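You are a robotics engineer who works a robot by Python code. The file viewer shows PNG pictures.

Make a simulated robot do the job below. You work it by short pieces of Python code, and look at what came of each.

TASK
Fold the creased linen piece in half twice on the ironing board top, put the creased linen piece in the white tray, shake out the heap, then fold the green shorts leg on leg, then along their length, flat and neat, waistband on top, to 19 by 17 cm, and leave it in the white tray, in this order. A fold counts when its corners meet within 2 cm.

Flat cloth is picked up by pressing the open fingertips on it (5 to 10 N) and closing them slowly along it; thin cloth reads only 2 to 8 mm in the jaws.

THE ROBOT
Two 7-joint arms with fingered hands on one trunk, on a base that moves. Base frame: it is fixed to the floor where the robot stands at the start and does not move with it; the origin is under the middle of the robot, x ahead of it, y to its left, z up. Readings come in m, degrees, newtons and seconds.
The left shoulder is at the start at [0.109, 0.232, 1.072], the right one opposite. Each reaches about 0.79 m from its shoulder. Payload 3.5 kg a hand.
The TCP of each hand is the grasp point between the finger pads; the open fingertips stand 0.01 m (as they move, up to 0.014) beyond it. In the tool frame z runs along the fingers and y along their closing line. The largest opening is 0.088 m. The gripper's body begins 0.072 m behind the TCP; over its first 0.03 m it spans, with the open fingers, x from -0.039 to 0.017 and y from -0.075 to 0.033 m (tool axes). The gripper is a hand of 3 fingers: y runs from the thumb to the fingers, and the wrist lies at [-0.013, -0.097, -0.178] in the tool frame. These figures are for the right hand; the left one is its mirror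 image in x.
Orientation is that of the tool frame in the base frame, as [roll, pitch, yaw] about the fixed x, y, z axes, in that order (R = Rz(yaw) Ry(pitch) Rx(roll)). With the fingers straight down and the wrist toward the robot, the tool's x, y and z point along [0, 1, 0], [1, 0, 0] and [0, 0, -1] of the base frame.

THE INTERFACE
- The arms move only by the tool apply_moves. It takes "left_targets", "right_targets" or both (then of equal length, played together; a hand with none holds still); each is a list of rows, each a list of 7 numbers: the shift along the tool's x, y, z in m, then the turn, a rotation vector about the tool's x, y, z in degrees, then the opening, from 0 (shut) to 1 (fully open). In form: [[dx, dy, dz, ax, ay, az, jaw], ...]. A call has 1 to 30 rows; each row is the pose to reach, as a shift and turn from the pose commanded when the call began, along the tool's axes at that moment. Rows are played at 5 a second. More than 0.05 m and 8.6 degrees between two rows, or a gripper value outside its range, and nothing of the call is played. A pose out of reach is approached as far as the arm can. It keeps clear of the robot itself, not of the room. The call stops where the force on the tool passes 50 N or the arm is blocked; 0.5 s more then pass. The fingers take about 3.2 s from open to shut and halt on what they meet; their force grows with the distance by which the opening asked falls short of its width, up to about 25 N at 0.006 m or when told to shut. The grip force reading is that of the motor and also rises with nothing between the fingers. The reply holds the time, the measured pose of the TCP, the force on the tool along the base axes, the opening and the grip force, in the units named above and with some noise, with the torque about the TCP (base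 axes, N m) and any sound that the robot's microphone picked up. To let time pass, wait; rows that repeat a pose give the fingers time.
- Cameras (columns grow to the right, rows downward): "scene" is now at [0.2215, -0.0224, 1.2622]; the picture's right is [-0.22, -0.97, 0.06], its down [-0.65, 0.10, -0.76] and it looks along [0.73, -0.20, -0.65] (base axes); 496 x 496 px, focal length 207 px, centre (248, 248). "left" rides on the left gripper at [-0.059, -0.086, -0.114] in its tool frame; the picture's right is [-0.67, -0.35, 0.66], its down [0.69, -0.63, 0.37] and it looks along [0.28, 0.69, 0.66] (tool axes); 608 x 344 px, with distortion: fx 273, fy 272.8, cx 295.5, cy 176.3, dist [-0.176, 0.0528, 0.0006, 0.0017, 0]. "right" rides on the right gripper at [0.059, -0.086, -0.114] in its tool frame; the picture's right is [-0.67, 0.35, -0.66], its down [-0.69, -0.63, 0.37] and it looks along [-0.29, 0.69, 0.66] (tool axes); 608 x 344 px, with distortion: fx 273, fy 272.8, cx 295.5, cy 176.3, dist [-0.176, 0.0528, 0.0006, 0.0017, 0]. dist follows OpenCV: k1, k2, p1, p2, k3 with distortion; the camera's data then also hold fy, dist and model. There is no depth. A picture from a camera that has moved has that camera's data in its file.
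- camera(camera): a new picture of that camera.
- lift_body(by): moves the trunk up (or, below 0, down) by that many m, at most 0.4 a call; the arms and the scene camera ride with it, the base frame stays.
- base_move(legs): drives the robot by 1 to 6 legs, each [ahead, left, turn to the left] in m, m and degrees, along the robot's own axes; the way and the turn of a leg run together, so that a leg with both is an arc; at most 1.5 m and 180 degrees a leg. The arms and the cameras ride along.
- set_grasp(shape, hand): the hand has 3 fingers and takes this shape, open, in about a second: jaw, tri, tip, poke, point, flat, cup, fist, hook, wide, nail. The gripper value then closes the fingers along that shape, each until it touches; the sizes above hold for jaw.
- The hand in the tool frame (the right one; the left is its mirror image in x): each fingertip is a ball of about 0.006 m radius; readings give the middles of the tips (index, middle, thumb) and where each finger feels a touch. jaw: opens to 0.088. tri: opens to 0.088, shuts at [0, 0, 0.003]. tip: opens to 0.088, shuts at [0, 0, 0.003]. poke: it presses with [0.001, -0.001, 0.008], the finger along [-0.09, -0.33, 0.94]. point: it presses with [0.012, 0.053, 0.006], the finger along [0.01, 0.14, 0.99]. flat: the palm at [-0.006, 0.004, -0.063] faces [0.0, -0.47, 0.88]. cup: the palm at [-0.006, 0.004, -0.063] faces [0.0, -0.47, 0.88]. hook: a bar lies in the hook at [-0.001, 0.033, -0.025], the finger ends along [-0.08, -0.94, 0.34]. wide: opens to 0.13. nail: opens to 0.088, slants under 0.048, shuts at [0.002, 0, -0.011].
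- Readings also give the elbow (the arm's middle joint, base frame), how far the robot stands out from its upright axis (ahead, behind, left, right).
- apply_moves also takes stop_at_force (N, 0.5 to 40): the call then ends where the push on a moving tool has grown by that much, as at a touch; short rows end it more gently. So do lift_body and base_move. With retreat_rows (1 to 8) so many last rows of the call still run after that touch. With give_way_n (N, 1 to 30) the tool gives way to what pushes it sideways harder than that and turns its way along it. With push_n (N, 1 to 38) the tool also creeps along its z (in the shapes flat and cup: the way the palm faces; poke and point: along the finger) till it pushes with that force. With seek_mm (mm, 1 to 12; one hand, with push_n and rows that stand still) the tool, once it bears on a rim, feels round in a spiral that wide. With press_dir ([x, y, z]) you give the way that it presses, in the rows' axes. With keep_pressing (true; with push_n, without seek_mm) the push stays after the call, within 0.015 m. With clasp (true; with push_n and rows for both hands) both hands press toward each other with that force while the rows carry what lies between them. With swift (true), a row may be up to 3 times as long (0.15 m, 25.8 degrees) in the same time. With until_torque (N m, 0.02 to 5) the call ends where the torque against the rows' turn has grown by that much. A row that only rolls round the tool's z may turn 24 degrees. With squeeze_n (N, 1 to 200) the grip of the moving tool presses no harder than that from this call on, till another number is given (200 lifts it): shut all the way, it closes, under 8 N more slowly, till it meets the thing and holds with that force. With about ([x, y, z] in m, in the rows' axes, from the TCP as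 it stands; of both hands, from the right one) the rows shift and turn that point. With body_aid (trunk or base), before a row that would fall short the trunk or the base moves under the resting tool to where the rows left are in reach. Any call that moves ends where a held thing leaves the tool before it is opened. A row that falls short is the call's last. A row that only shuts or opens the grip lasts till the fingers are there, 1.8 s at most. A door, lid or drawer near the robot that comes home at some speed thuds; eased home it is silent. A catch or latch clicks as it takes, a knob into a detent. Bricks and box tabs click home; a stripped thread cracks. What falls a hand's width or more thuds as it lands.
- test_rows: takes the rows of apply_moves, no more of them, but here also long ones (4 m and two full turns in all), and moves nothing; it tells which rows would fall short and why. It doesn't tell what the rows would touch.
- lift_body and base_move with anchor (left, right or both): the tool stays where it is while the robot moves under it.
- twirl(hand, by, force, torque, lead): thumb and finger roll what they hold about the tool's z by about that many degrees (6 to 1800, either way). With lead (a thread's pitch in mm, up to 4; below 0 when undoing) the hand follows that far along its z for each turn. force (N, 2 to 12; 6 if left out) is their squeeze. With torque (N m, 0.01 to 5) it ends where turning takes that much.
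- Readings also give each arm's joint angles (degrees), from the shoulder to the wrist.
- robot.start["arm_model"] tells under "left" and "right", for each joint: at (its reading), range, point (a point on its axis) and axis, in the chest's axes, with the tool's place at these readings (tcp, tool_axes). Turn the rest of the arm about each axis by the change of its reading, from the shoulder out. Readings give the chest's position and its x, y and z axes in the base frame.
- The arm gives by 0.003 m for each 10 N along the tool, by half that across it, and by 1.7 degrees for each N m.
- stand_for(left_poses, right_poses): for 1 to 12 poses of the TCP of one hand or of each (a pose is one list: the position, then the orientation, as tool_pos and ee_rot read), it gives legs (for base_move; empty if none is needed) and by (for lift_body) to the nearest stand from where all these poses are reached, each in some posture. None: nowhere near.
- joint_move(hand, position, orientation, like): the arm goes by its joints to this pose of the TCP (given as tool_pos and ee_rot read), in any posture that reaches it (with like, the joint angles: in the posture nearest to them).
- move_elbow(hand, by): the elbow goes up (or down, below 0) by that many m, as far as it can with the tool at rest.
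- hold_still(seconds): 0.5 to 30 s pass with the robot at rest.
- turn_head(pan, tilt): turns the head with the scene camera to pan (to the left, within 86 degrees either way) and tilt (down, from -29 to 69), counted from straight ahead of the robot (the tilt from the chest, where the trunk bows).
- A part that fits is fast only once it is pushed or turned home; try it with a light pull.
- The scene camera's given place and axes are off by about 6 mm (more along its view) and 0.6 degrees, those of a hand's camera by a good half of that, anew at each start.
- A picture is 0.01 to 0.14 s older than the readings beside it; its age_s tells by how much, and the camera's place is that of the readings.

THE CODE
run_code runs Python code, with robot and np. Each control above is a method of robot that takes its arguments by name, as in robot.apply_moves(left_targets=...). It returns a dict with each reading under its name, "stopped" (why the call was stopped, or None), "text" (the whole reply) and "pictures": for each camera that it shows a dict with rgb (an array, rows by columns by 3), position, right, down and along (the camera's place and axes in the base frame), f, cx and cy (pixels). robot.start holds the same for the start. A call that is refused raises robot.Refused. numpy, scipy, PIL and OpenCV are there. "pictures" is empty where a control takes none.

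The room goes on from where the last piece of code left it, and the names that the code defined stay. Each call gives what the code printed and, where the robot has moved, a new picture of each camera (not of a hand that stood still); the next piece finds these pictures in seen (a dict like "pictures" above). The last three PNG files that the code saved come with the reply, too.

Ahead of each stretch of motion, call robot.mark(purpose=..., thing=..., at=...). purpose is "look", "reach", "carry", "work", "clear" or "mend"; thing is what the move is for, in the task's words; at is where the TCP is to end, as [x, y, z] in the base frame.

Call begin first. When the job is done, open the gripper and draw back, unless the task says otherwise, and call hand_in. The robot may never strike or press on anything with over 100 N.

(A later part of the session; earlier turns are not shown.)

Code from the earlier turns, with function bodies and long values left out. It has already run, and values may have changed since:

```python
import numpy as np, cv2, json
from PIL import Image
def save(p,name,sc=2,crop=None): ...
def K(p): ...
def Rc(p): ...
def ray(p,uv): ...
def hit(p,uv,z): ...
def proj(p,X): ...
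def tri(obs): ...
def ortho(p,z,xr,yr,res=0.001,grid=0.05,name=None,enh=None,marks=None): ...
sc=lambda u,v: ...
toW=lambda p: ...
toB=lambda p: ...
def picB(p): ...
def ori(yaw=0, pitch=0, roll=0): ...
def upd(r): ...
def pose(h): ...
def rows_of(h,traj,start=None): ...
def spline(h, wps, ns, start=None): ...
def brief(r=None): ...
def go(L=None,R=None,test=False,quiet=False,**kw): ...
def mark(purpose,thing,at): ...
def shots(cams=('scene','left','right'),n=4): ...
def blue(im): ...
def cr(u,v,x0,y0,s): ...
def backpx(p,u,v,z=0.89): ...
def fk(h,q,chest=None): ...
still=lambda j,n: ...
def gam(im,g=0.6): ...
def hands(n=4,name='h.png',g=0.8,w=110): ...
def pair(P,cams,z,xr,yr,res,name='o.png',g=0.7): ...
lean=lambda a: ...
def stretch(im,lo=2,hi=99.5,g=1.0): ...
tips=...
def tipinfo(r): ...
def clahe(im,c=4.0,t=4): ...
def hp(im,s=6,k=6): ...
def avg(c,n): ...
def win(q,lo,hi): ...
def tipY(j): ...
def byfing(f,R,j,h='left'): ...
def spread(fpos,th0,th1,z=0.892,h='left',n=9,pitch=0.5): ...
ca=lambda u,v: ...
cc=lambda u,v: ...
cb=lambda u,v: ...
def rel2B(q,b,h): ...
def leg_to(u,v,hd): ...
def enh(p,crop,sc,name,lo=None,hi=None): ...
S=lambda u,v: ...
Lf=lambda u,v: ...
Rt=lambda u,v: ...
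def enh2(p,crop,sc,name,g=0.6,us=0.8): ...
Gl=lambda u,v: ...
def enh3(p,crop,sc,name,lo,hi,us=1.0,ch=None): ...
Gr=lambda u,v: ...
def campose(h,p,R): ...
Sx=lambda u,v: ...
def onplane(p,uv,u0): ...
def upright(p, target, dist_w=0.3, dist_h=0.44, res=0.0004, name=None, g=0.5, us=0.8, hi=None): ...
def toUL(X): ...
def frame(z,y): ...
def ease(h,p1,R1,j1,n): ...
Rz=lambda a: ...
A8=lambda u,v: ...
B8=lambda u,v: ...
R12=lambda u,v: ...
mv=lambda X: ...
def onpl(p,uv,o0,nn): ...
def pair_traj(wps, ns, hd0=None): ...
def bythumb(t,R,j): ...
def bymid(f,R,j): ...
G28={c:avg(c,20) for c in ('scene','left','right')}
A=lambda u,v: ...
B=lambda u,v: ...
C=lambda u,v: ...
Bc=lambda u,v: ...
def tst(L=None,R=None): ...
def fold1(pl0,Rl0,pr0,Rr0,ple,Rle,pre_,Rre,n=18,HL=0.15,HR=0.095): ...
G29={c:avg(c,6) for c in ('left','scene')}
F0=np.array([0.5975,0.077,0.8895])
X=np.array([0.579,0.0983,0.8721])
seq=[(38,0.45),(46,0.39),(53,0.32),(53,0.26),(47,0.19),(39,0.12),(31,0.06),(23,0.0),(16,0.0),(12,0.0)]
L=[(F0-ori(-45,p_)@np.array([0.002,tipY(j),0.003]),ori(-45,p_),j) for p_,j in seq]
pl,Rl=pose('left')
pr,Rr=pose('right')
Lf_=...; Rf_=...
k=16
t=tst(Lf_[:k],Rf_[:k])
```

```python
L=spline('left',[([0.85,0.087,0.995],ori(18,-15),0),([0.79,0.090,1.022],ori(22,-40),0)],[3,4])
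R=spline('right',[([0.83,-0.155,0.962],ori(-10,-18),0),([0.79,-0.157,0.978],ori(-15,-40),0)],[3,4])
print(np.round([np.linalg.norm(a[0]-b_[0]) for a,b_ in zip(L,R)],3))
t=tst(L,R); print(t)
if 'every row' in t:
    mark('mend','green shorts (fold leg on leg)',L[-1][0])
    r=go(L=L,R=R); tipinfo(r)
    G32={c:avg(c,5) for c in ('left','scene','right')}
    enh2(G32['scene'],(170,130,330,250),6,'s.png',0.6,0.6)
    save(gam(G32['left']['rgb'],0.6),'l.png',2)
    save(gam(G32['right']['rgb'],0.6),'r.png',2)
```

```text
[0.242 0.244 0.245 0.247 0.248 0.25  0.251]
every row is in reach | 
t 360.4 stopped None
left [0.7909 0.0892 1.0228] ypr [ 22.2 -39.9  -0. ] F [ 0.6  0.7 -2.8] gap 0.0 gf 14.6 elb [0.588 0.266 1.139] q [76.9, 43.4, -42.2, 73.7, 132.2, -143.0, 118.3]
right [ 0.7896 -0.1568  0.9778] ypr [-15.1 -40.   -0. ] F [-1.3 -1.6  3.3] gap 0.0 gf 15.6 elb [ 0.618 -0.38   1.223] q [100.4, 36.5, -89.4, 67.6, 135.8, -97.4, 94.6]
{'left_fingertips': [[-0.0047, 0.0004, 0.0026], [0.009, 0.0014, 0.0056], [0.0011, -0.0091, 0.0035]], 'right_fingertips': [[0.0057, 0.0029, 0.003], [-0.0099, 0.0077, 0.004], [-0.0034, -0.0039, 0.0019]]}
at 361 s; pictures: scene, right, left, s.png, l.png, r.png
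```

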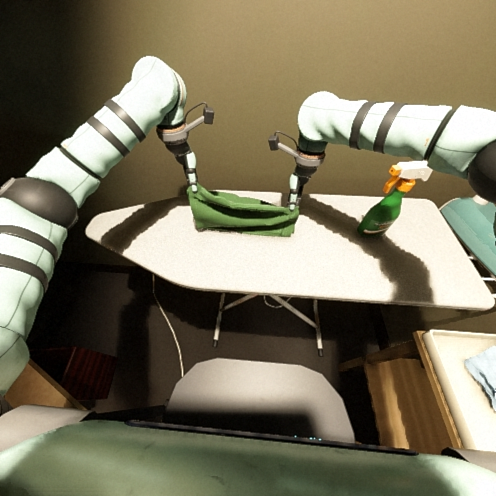

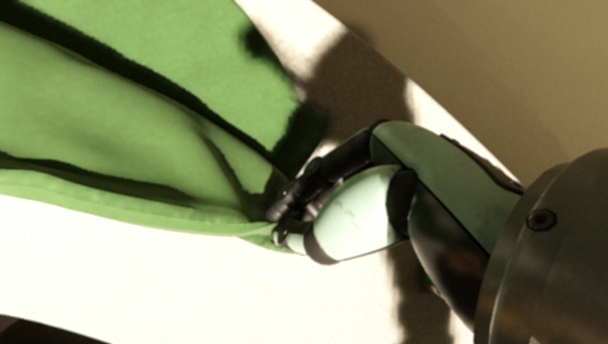

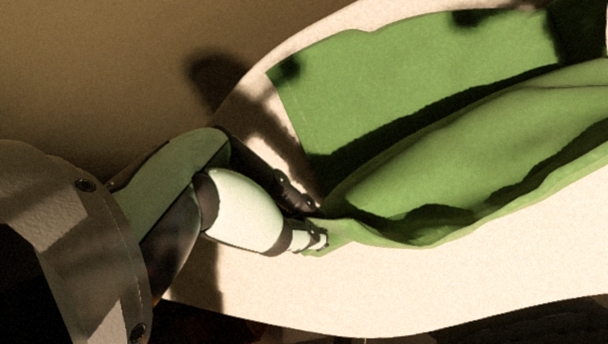

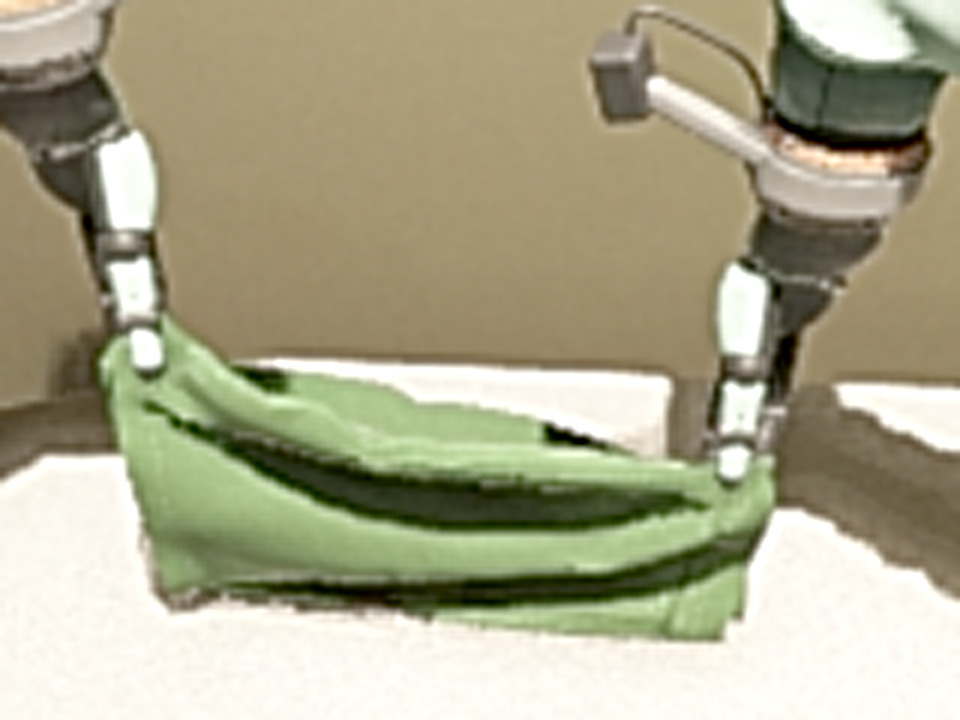

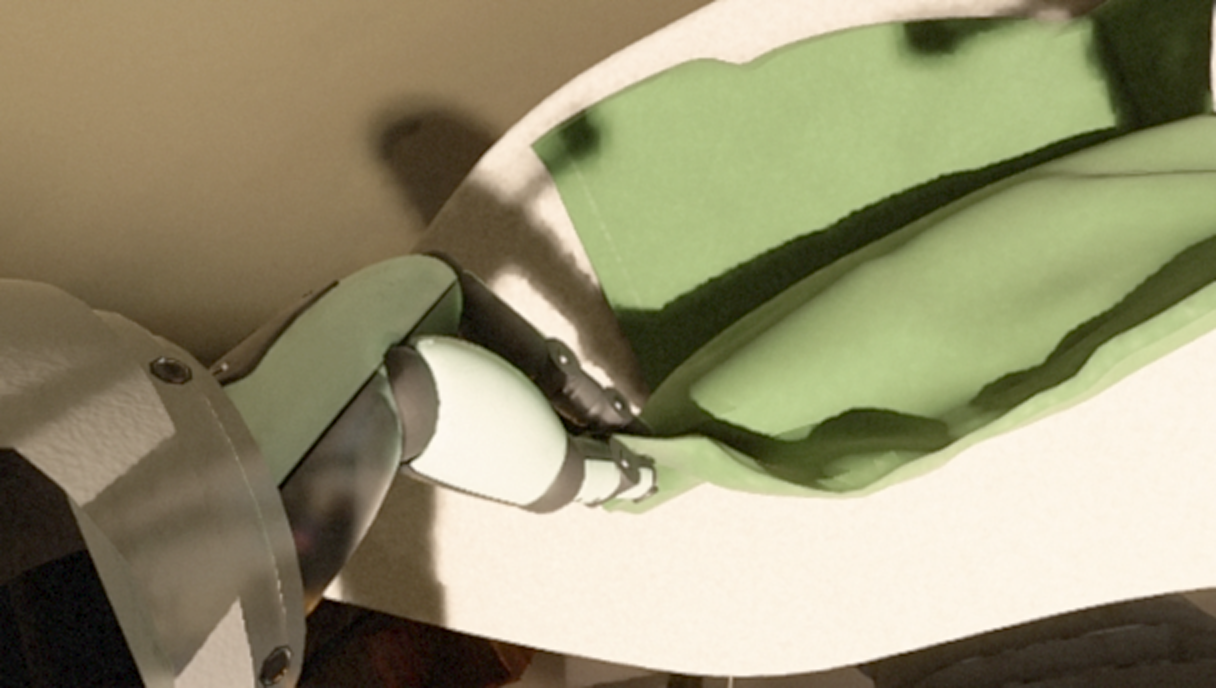

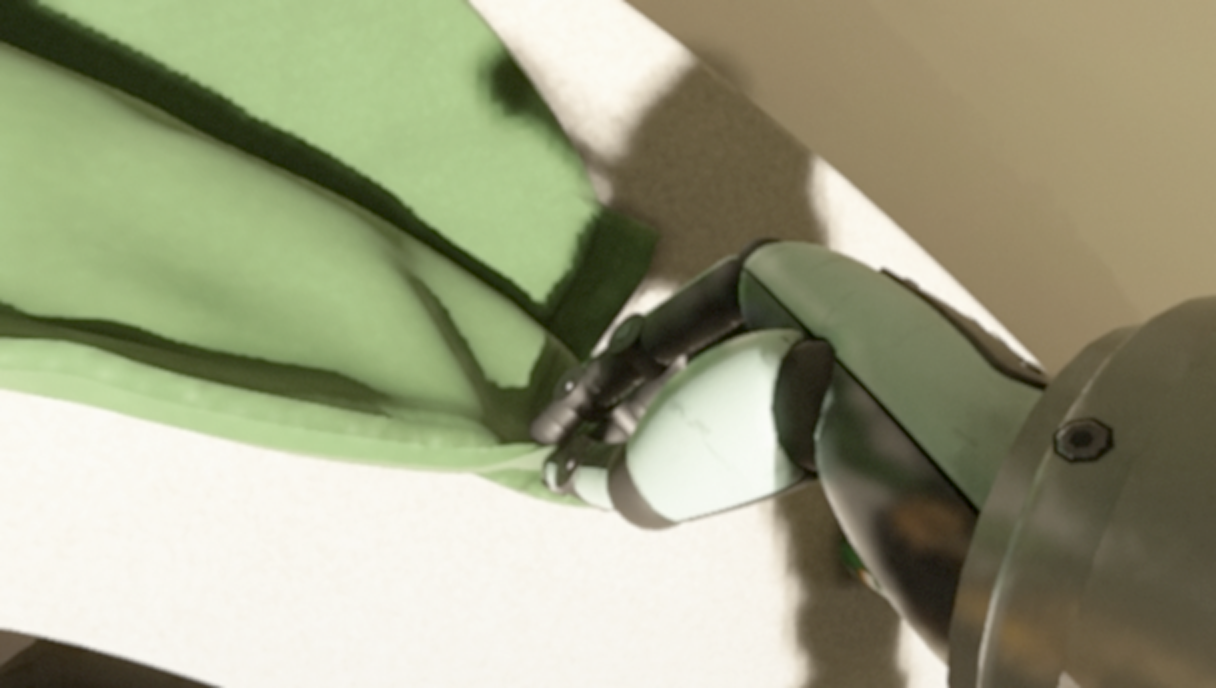

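```python
L=spline('left',[([0.745,0.089,1.038],ori(20,-30),0)],[4])
R=spline('right',[([0.755,-0.158,0.992],ori(-14,-30),0)],[4])
t=tst(L,R); print(t)
if 'every row' in t:
    r=go(L=L,R=R); tipinfo(r)
    G33={c:avg(c,5) for c in ('left','scene','right')}
    enh2(G33['scene'],(170,130,330,250),6,'s.png',0.6,0.6)
    save(gam(G33['left']['rgb'],0.6),'l.png',2)
    save(gam(G33['right']['rgb'],0.6),'r.png',2)
```

```text
every row is in reach | 
t 362.0 stopped None
left [0.744 0.089 1.038] ypr [ 20.1 -29.9  -0.1] F [ 0.2 -0.9 -1.4] gap 0.0 gf 15.4 elb [0.564 0.311 1.154] q [75.6, 53.8, -45.5, 97.4, 129.5, -135.5, 124.8]
right [ 0.7544 -0.1583  0.9923] ypr [-13.8 -30.    0.1] F [-0.1  0.5  0.3] gap 0.0 gf 14.6 elb [ 0.604 -0.412  1.254] q [104.6, 44.4, -91.3, 89.4, 124.2, -90.1, 106.4]
{'left_fingertips': [[-0.0047, 0.0004, 0.0026], [0.009, 0.0014, 0.0056], [0.0011, -0.0091, 0.0035]], 'right_fingertips': [[0.0057, 0.0029, 0.003], [-0.0099, 0.0077, 0.004], [-0.0034, -0.0039, 0.0019]]}
at 362 s; pictures: scene, right, left, s.png, l.png, r.png
```

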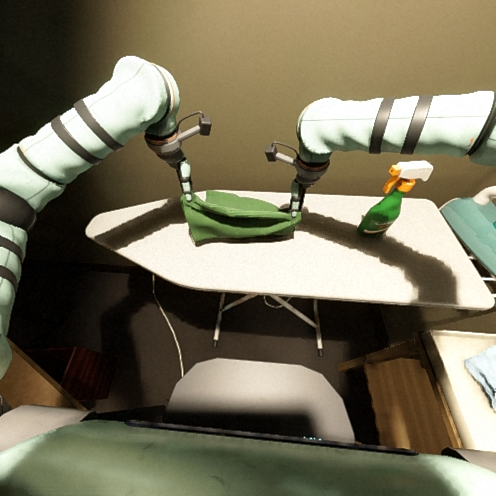

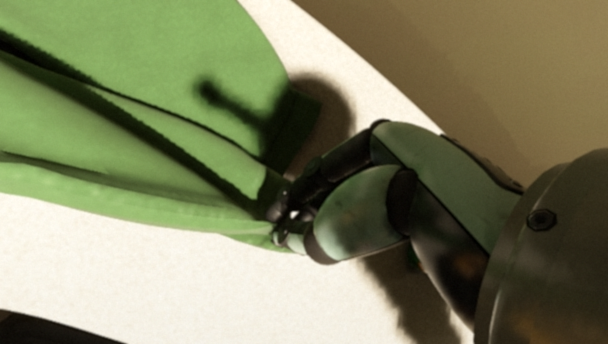

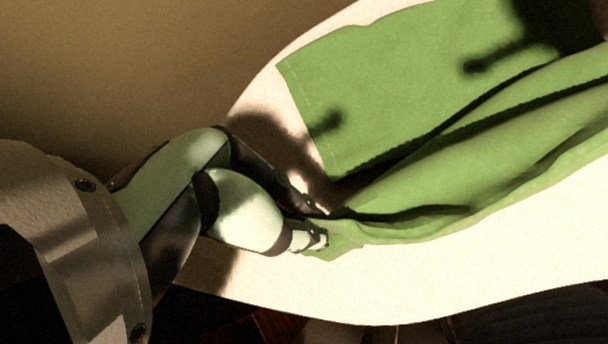

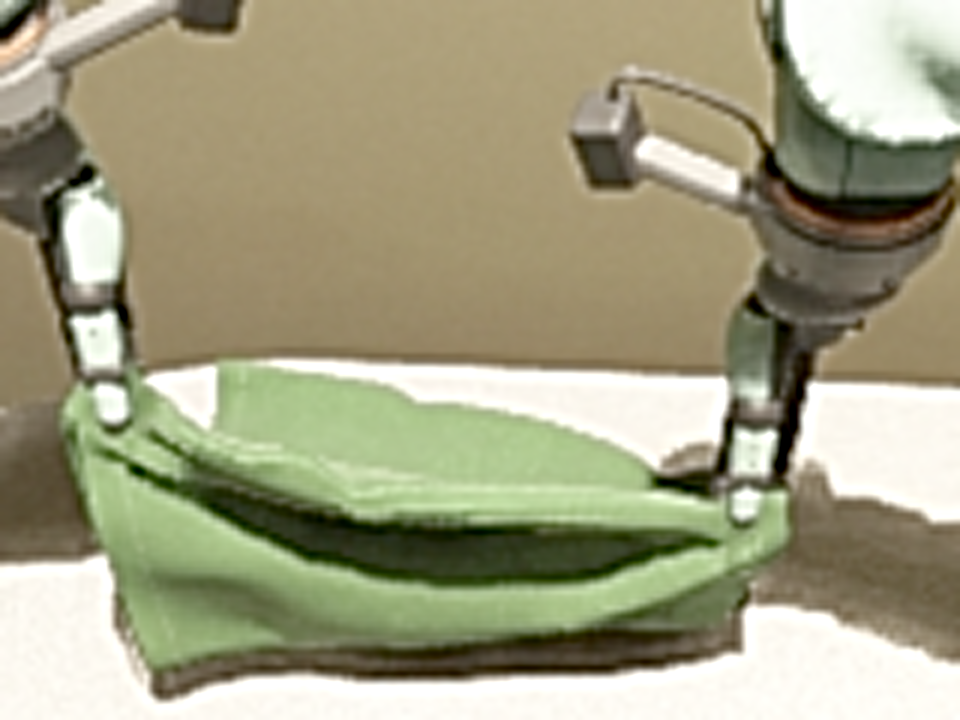

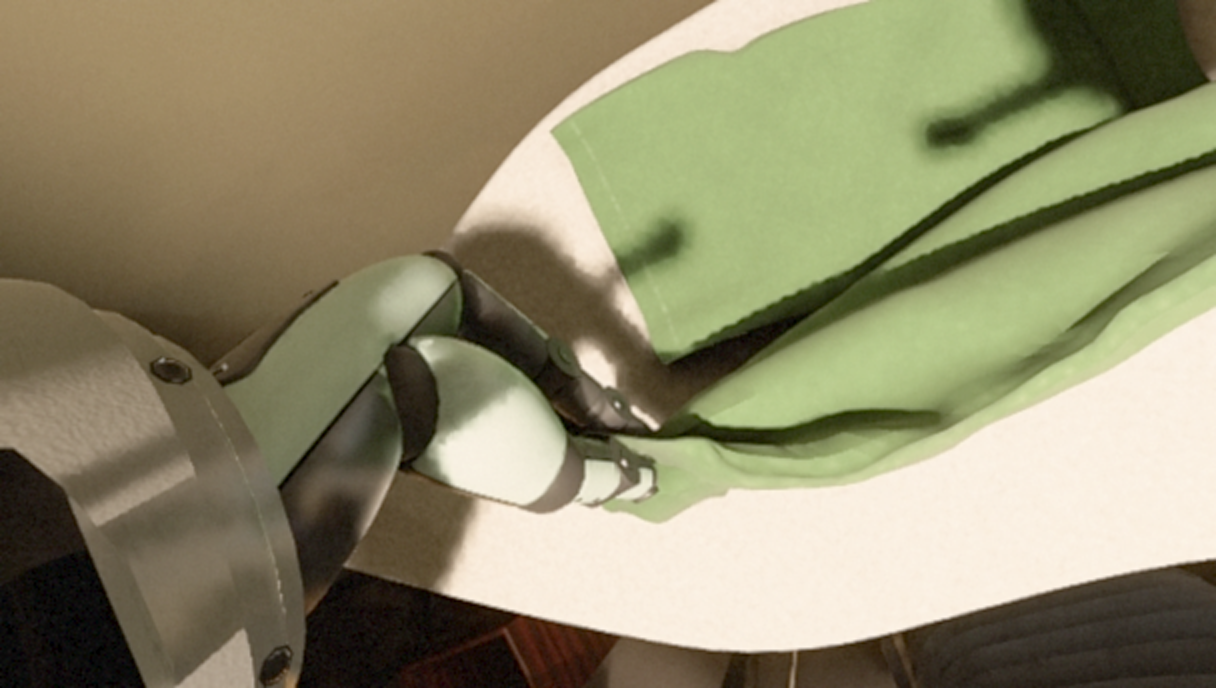

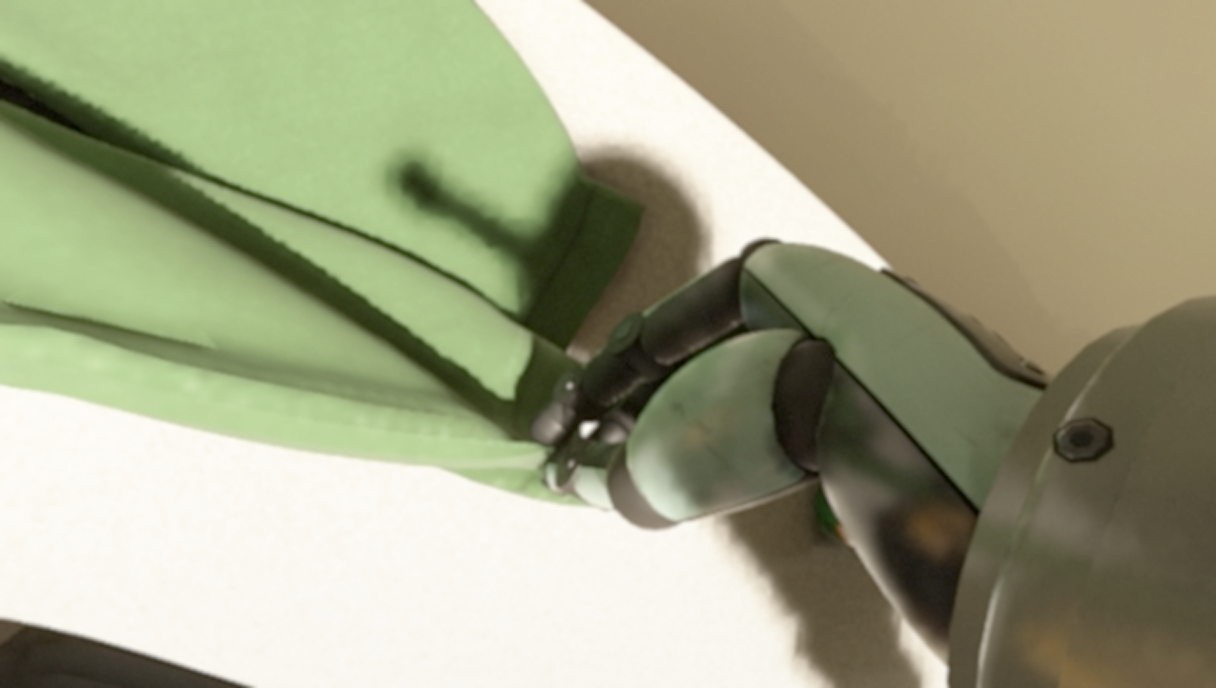

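```python
L=spline('left',[([0.745,0.095,1.039],ori(20,-30),0)],[3])
R=spline('right',[([0.755,-0.164,0.991],ori(-14,-30),0)],[3])
r=go(L=L,R=R); tipinfo(r)
G34={c:avg(c,5) for c in ('left','scene','right')}
enh2(G34['scene'],(170,130,330,250),6,'s.png',0.6,0.6)
save(gam(G34['left']['rgb'],0.6),'l.png',2)
save(gam(G34['right']['rgb'],0.6),'r.png',2)
```

```text
t 363.5 stopped None
left [0.7459 0.0948 1.0387] ypr [ 20.  -30.1   0.3] F [ 0.5 -2.8 -0.7] gap 0.0 gf 14.9 elb [0.563 0.313 1.156] q [75.7, 54.3, -45.5, 96.8, 129.9, -135.8, 123.6]
right [ 0.756  -0.1636  0.9901] ypr [-13.8 -30.1   0.2] F [-1.2  2.3  2.3] gap 0.0 gf 14.4 elb [ 0.603 -0.417  1.252] q [104.1, 45.2, -91.2, 89.6, 123.8, -89.9, 105.7]
{'left_fingertips': [[-0.0047, 0.0004, 0.0026], [0.0078, 0.0021, 0.0048], [0.0011, -0.0091, 0.0035]], 'right_fingertips': [[0.0057, 0.0029, 0.003], [-0.0099, 0.0077, 0.004], [-0.0034, -0.0039, 0.0019]]}
at 363 s; pictures: scene, right, left, s.png, l.png, r.png
```

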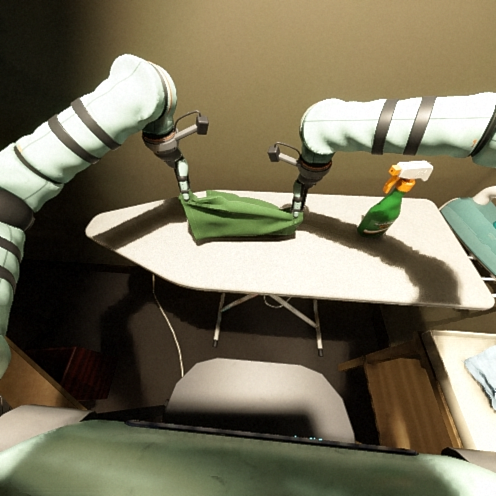

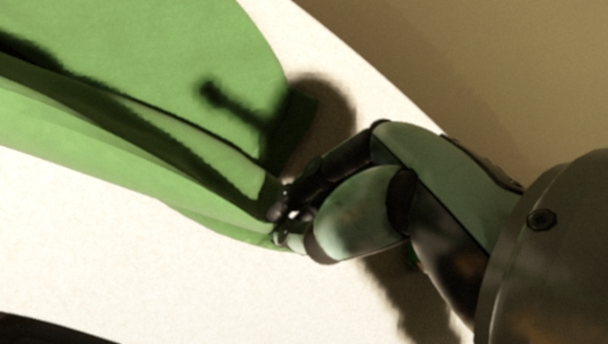

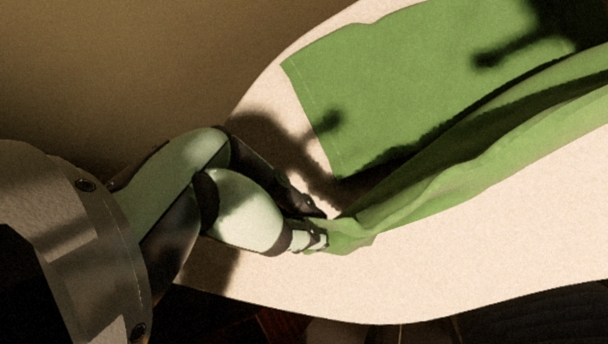

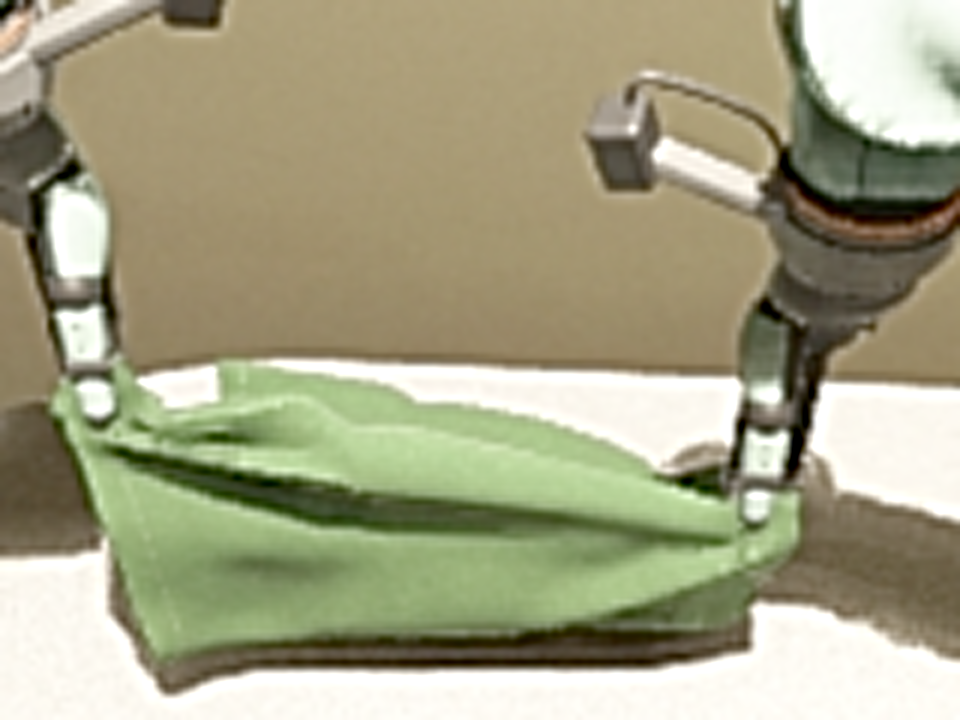

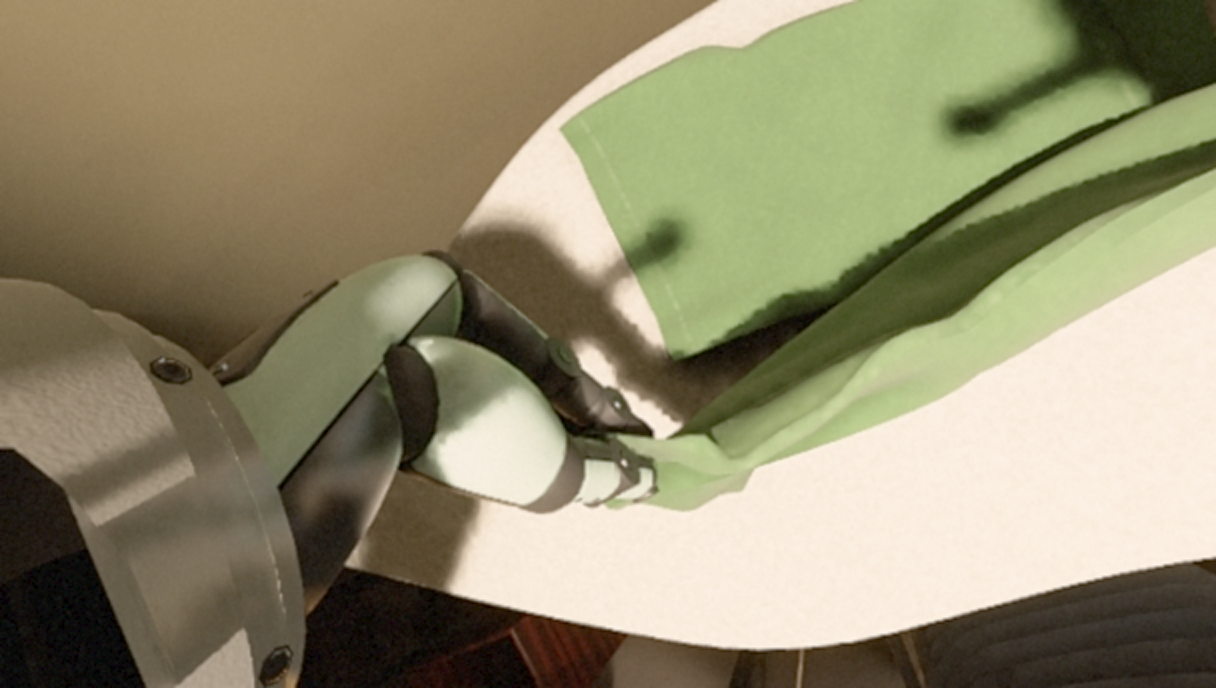

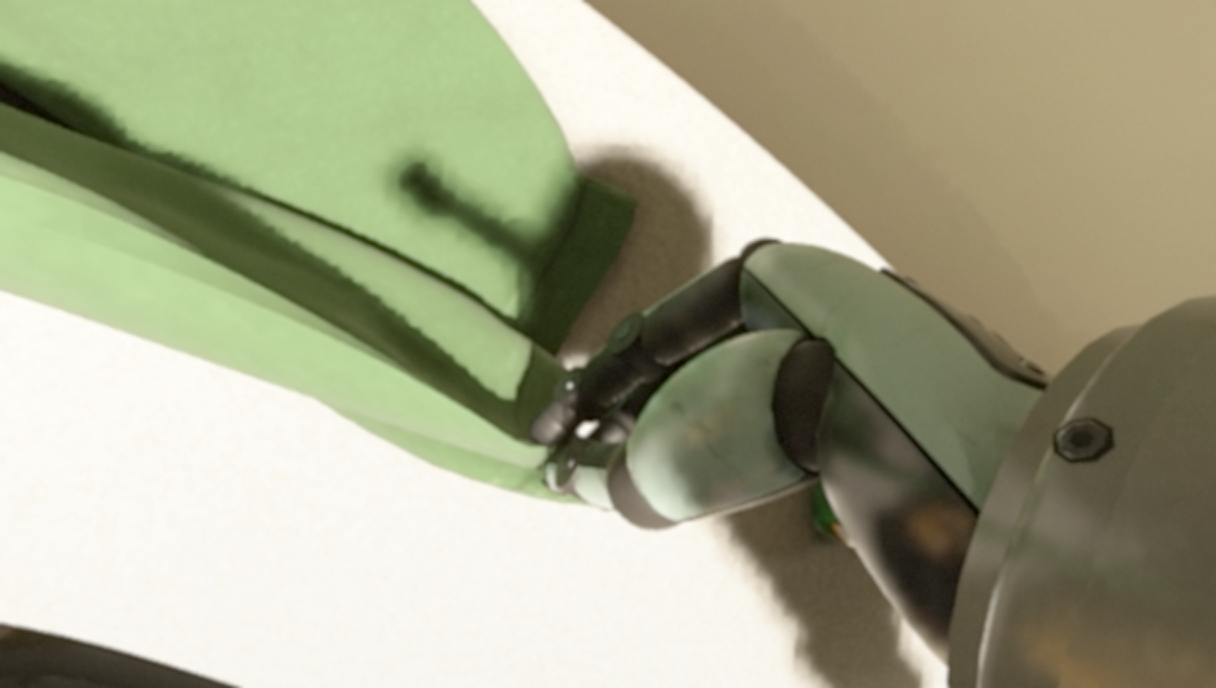

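```python
A=lambda u,v:(G34['left'],(u/2-.25,v/2-.25)); C=lambda u,v:(G34['right'],(u/2-.25,v/2-.25)); Bc=lambda u,v:(G34['scene'],np.array(cr(u,v,170,130,6))-[3.5,-1.5])
print('far hem',tri([A(561,127),Bc(220,362)]),[hit(*A(561,127),z).round(4) for z in (0.885,0.895,0.905)])
print('far inner hem',[hit(*A(680,360),z).round(4) for z in (0.885,0.89)])
print('far waist',[hit(*C(636,205),z).round(4) for z in (0.885,0.892,0.90)],[hit(*C(582,176),z).round(4) for z in (0.885,)])
print('notch',tri([A(745,47),Bc(415,403)]))
im1=ortho(G34['left'],0.885,(0.68,1.0),(-0.22,0.16),res=0.0006,enh=lambda x:gam(x,0.6)); im2=ortho(G34['right'],0.885,(0.68,1.0),(-0.22,0.16),res=0.0006,enh=lambda x:gam(x,0.6))
Image.fromarray(np.hstack([im1,im2])).save('o.png')
```

```text
far hem (array([0.9242, 0.1077, 0.9064]), [array([-0.2,  0.2]), array([ 0.1, -0. ])]) [array([0.9379, 0.1132, 0.885 ]), array([0.9315, 0.1105, 0.895 ]), array([0.9251, 0.1078, 0.905 ])]
far inner hem [array([0.7756, 0.1032, 0.885 ]), array([0.7751, 0.1021, 0.89  ])]
far waist [array([ 0.8842, -0.1782,  0.885 ]), array([ 0.8805, -0.1761,  0.892 ]), array([ 0.8763, -0.1737,  0.9   ])] [array([ 0.8796, -0.1464,  0.885 ])]
notch (array([ 0.9154, -0.0018,  0.892 ]), [array([-0.4,  0.8]), array([ 0.2, -0.2])])
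at 363 s; pictures: o.png
```

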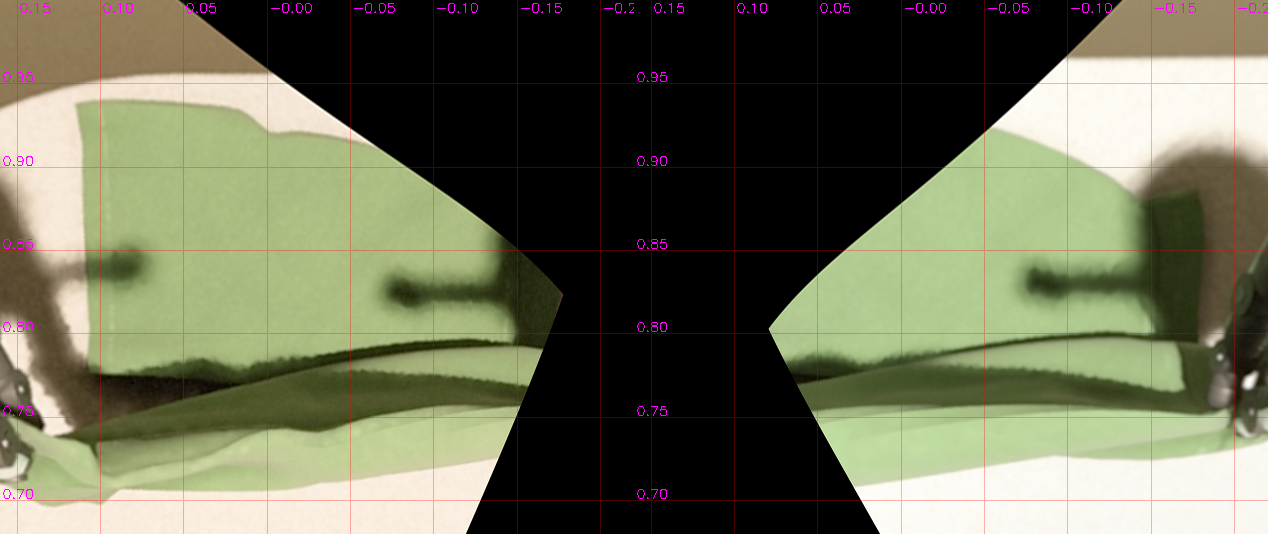

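```python
for pL,pR in ((-16,-20),(-12,-15),(-8,-10)):
    L=ease('left',[0.908,0.095,0.908],ori(20,pL),0,11); R=ease('right',[0.865,-0.1625,0.904],ori(-14,pR),0,11)
    t=tst(L,R); print(pL,t)
    if 'every row' in t: break
print(np.round([np.linalg.norm(a[0]-b_[0]) for a,b_ in zip(L,R)],4))
if 'every row' in t:
    mark('work','green shorts (fold leg on leg)',L[-1][0])
    r=go(L=L,R=R); tipinfo(r)
    G35={c:avg(c,8) for c in ('left','scene','right')}
    ortho(G35['scene'],0.886,(0.65,1.02),(-0.3,0.25),res=0.0005,name='o.png',enh=lambda x:gam(x,0.6))
    save(gam(G35['left']['rgb'],0.6),'l.png',2)
    save(gam(G35['right']['rgb'],0.6),'r.png',2)
```

```text
-16 every row is in reach | 
[0.2629 0.2623 0.2615 0.2606 0.26   0.2597 0.2598 0.2601 0.2606 0.261
 0.2611]
t 366.2 stopped None
left [0.9079 0.0947 0.9084] ypr [ 20.2 -16.3  -0.1] F [-0.4 -1.5 -1. ] gap 0.0 gf 14.9 elb [0.595 0.205 1.083] q [71.2, 28.5, -38.7, 54.0, 72.8, -101.8, 79.6]
right [ 0.8646 -0.1636  0.9044] ypr [-14.  -20.2  -0.2] F [-0.8  0.5  2. ] gap 0.0 gf 14.9 elb [ 0.623 -0.357  1.179] q [94.0, 29.8, -90.9, 60.1, 106.5, -79.9, 90.4]
{'left_fingertips': [[-0.0047, 0.0004, 0.0026], [0.0075, 0.001, 0.0049], [0.0011, -0.0091, 0.0035]], 'right_fingertips': [[0.0057, 0.0029, 0.003], [-0.0099, 0.0077, 0.004], [-0.0034, -0.0039, 0.0019]]}
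at 366 s; pictures: scene, right, left, o.png, l.png, r.png
```

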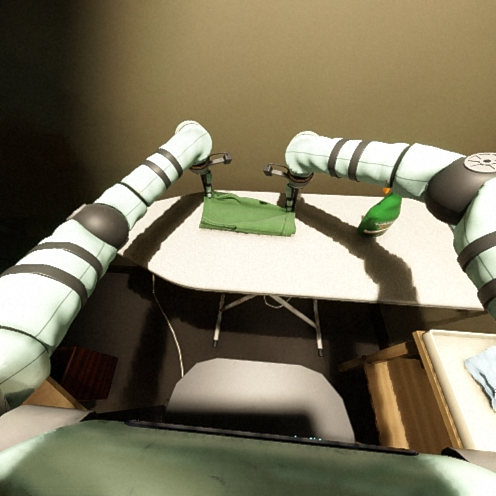

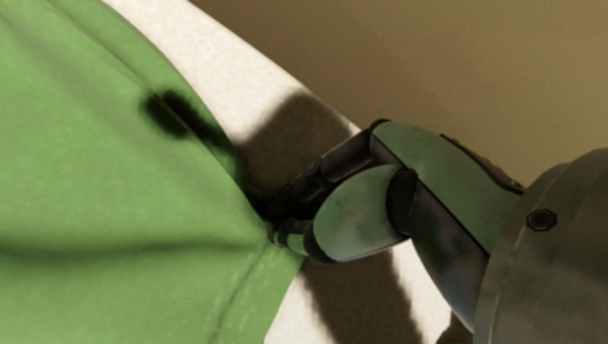

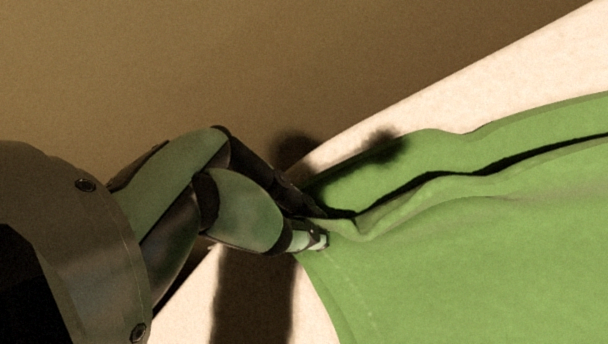

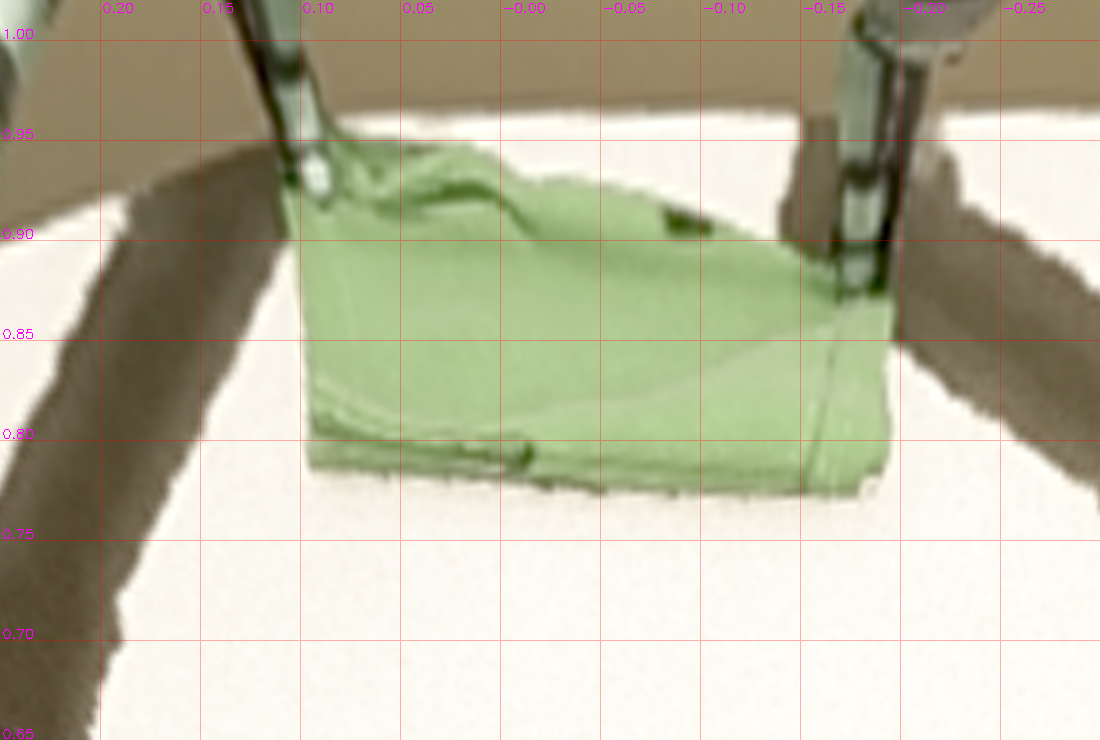

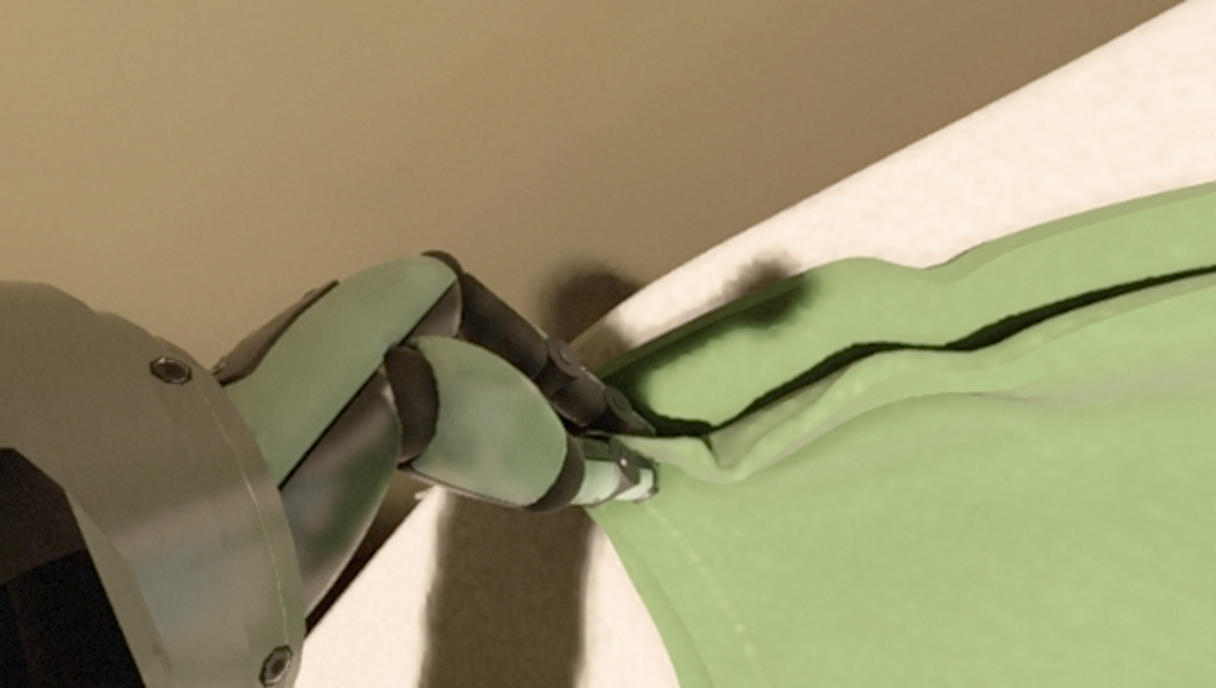

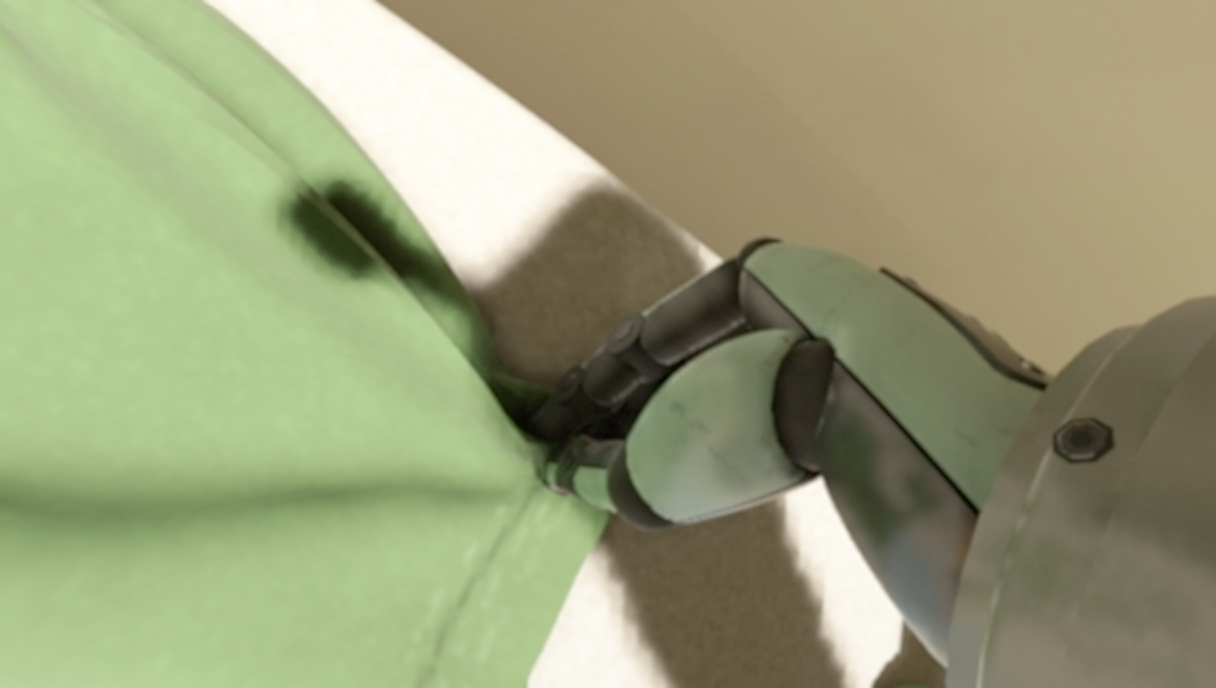

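```python
RLr=ori(22,0); RRr=ori(-14,0)
tl=np.array([0.904,0.089,0.8935]); tr=np.array([0.860,-0.153,0.8935])
dl=Rz(22)@np.array([1,0,0]); dr=Rz(-14)@np.array([1,0,0])
L=spline('left',[bythumb(tl,RLr,0)],[3]); R=spline('right',[bythumb(tr,RRr,0)],[3])
for j,dx,dz in ((0.07,0,0),(0.14,0,0),(0.21,0,0),(0.28,0.004,0.001),(0.33,0.012,0.002),(0.36,0.021,0.003),(0.38,0.027,0.010),(0.4,0.027,0.028),(0.45,0.015,0.055)):
    L.append(bythumb(tl+dl*dx+[0,0,dz],ori(22,min(6,j*20)),j)); R.append(bythumb(tr+dr*dx+[0,0,dz],ori(-14,min(6,j*20)),j))
t=tst(L,R); print(t)
if 'every row' in t:
    mark('clear','green shorts (fold leg on leg)',L[-1][0])
    r=go(L=L,R=R); tipinfo(r)
    G36={c:avg(c,8) for c in ('left','scene','right')}
    ortho(G36['scene'],0.886,(0.65,1.02),(-0.3,0.25),res=0.0005,name='o.png',enh=lambda x:gam(x,0.6))
    save(gam(G36['left']['rgb'],0.6),'l.png',2)
    save(gam(G36['right']['rgb'],0.6),'r.png',2)
```

```text
every row is in reach | 
t 369.0 stopped None
left [0.9403 0.1047 0.9535] ypr [21.9  6.5  0.2] F [ 0.8 -0.2 -0.8] gap 0.0379 gf 0.2 elb [0.587 0.228 1.078] q [68.9, 32.9, -42.2, 69.0, 52.9, -95.0, 88.9]
right [ 0.8988 -0.1632  0.9546] ypr [-14.1   6.6   0.2] F [ 0.2  0.1 -1.5] gap 0.0399 gf 0.1 elb [ 0.62  -0.366  1.224] q [102.3, 33.8, -100.7, 77.0, 78.8, -74.1, 115.8]
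{'left_fingertips': [[-0.0048, 0.0252, 0.0037], [0.0086, 0.0263, 0.0028], [0.0008, -0.0258, 0.0024]], 'right_fingertips': [[0.0047, 0.0258, 0.0033], [-0.009, 0.026, 0.0026], [0.0006, -0.0263, 0.0018]]}
at 369 s; pictures: scene, right, left, o.png, l.png, r.png
```

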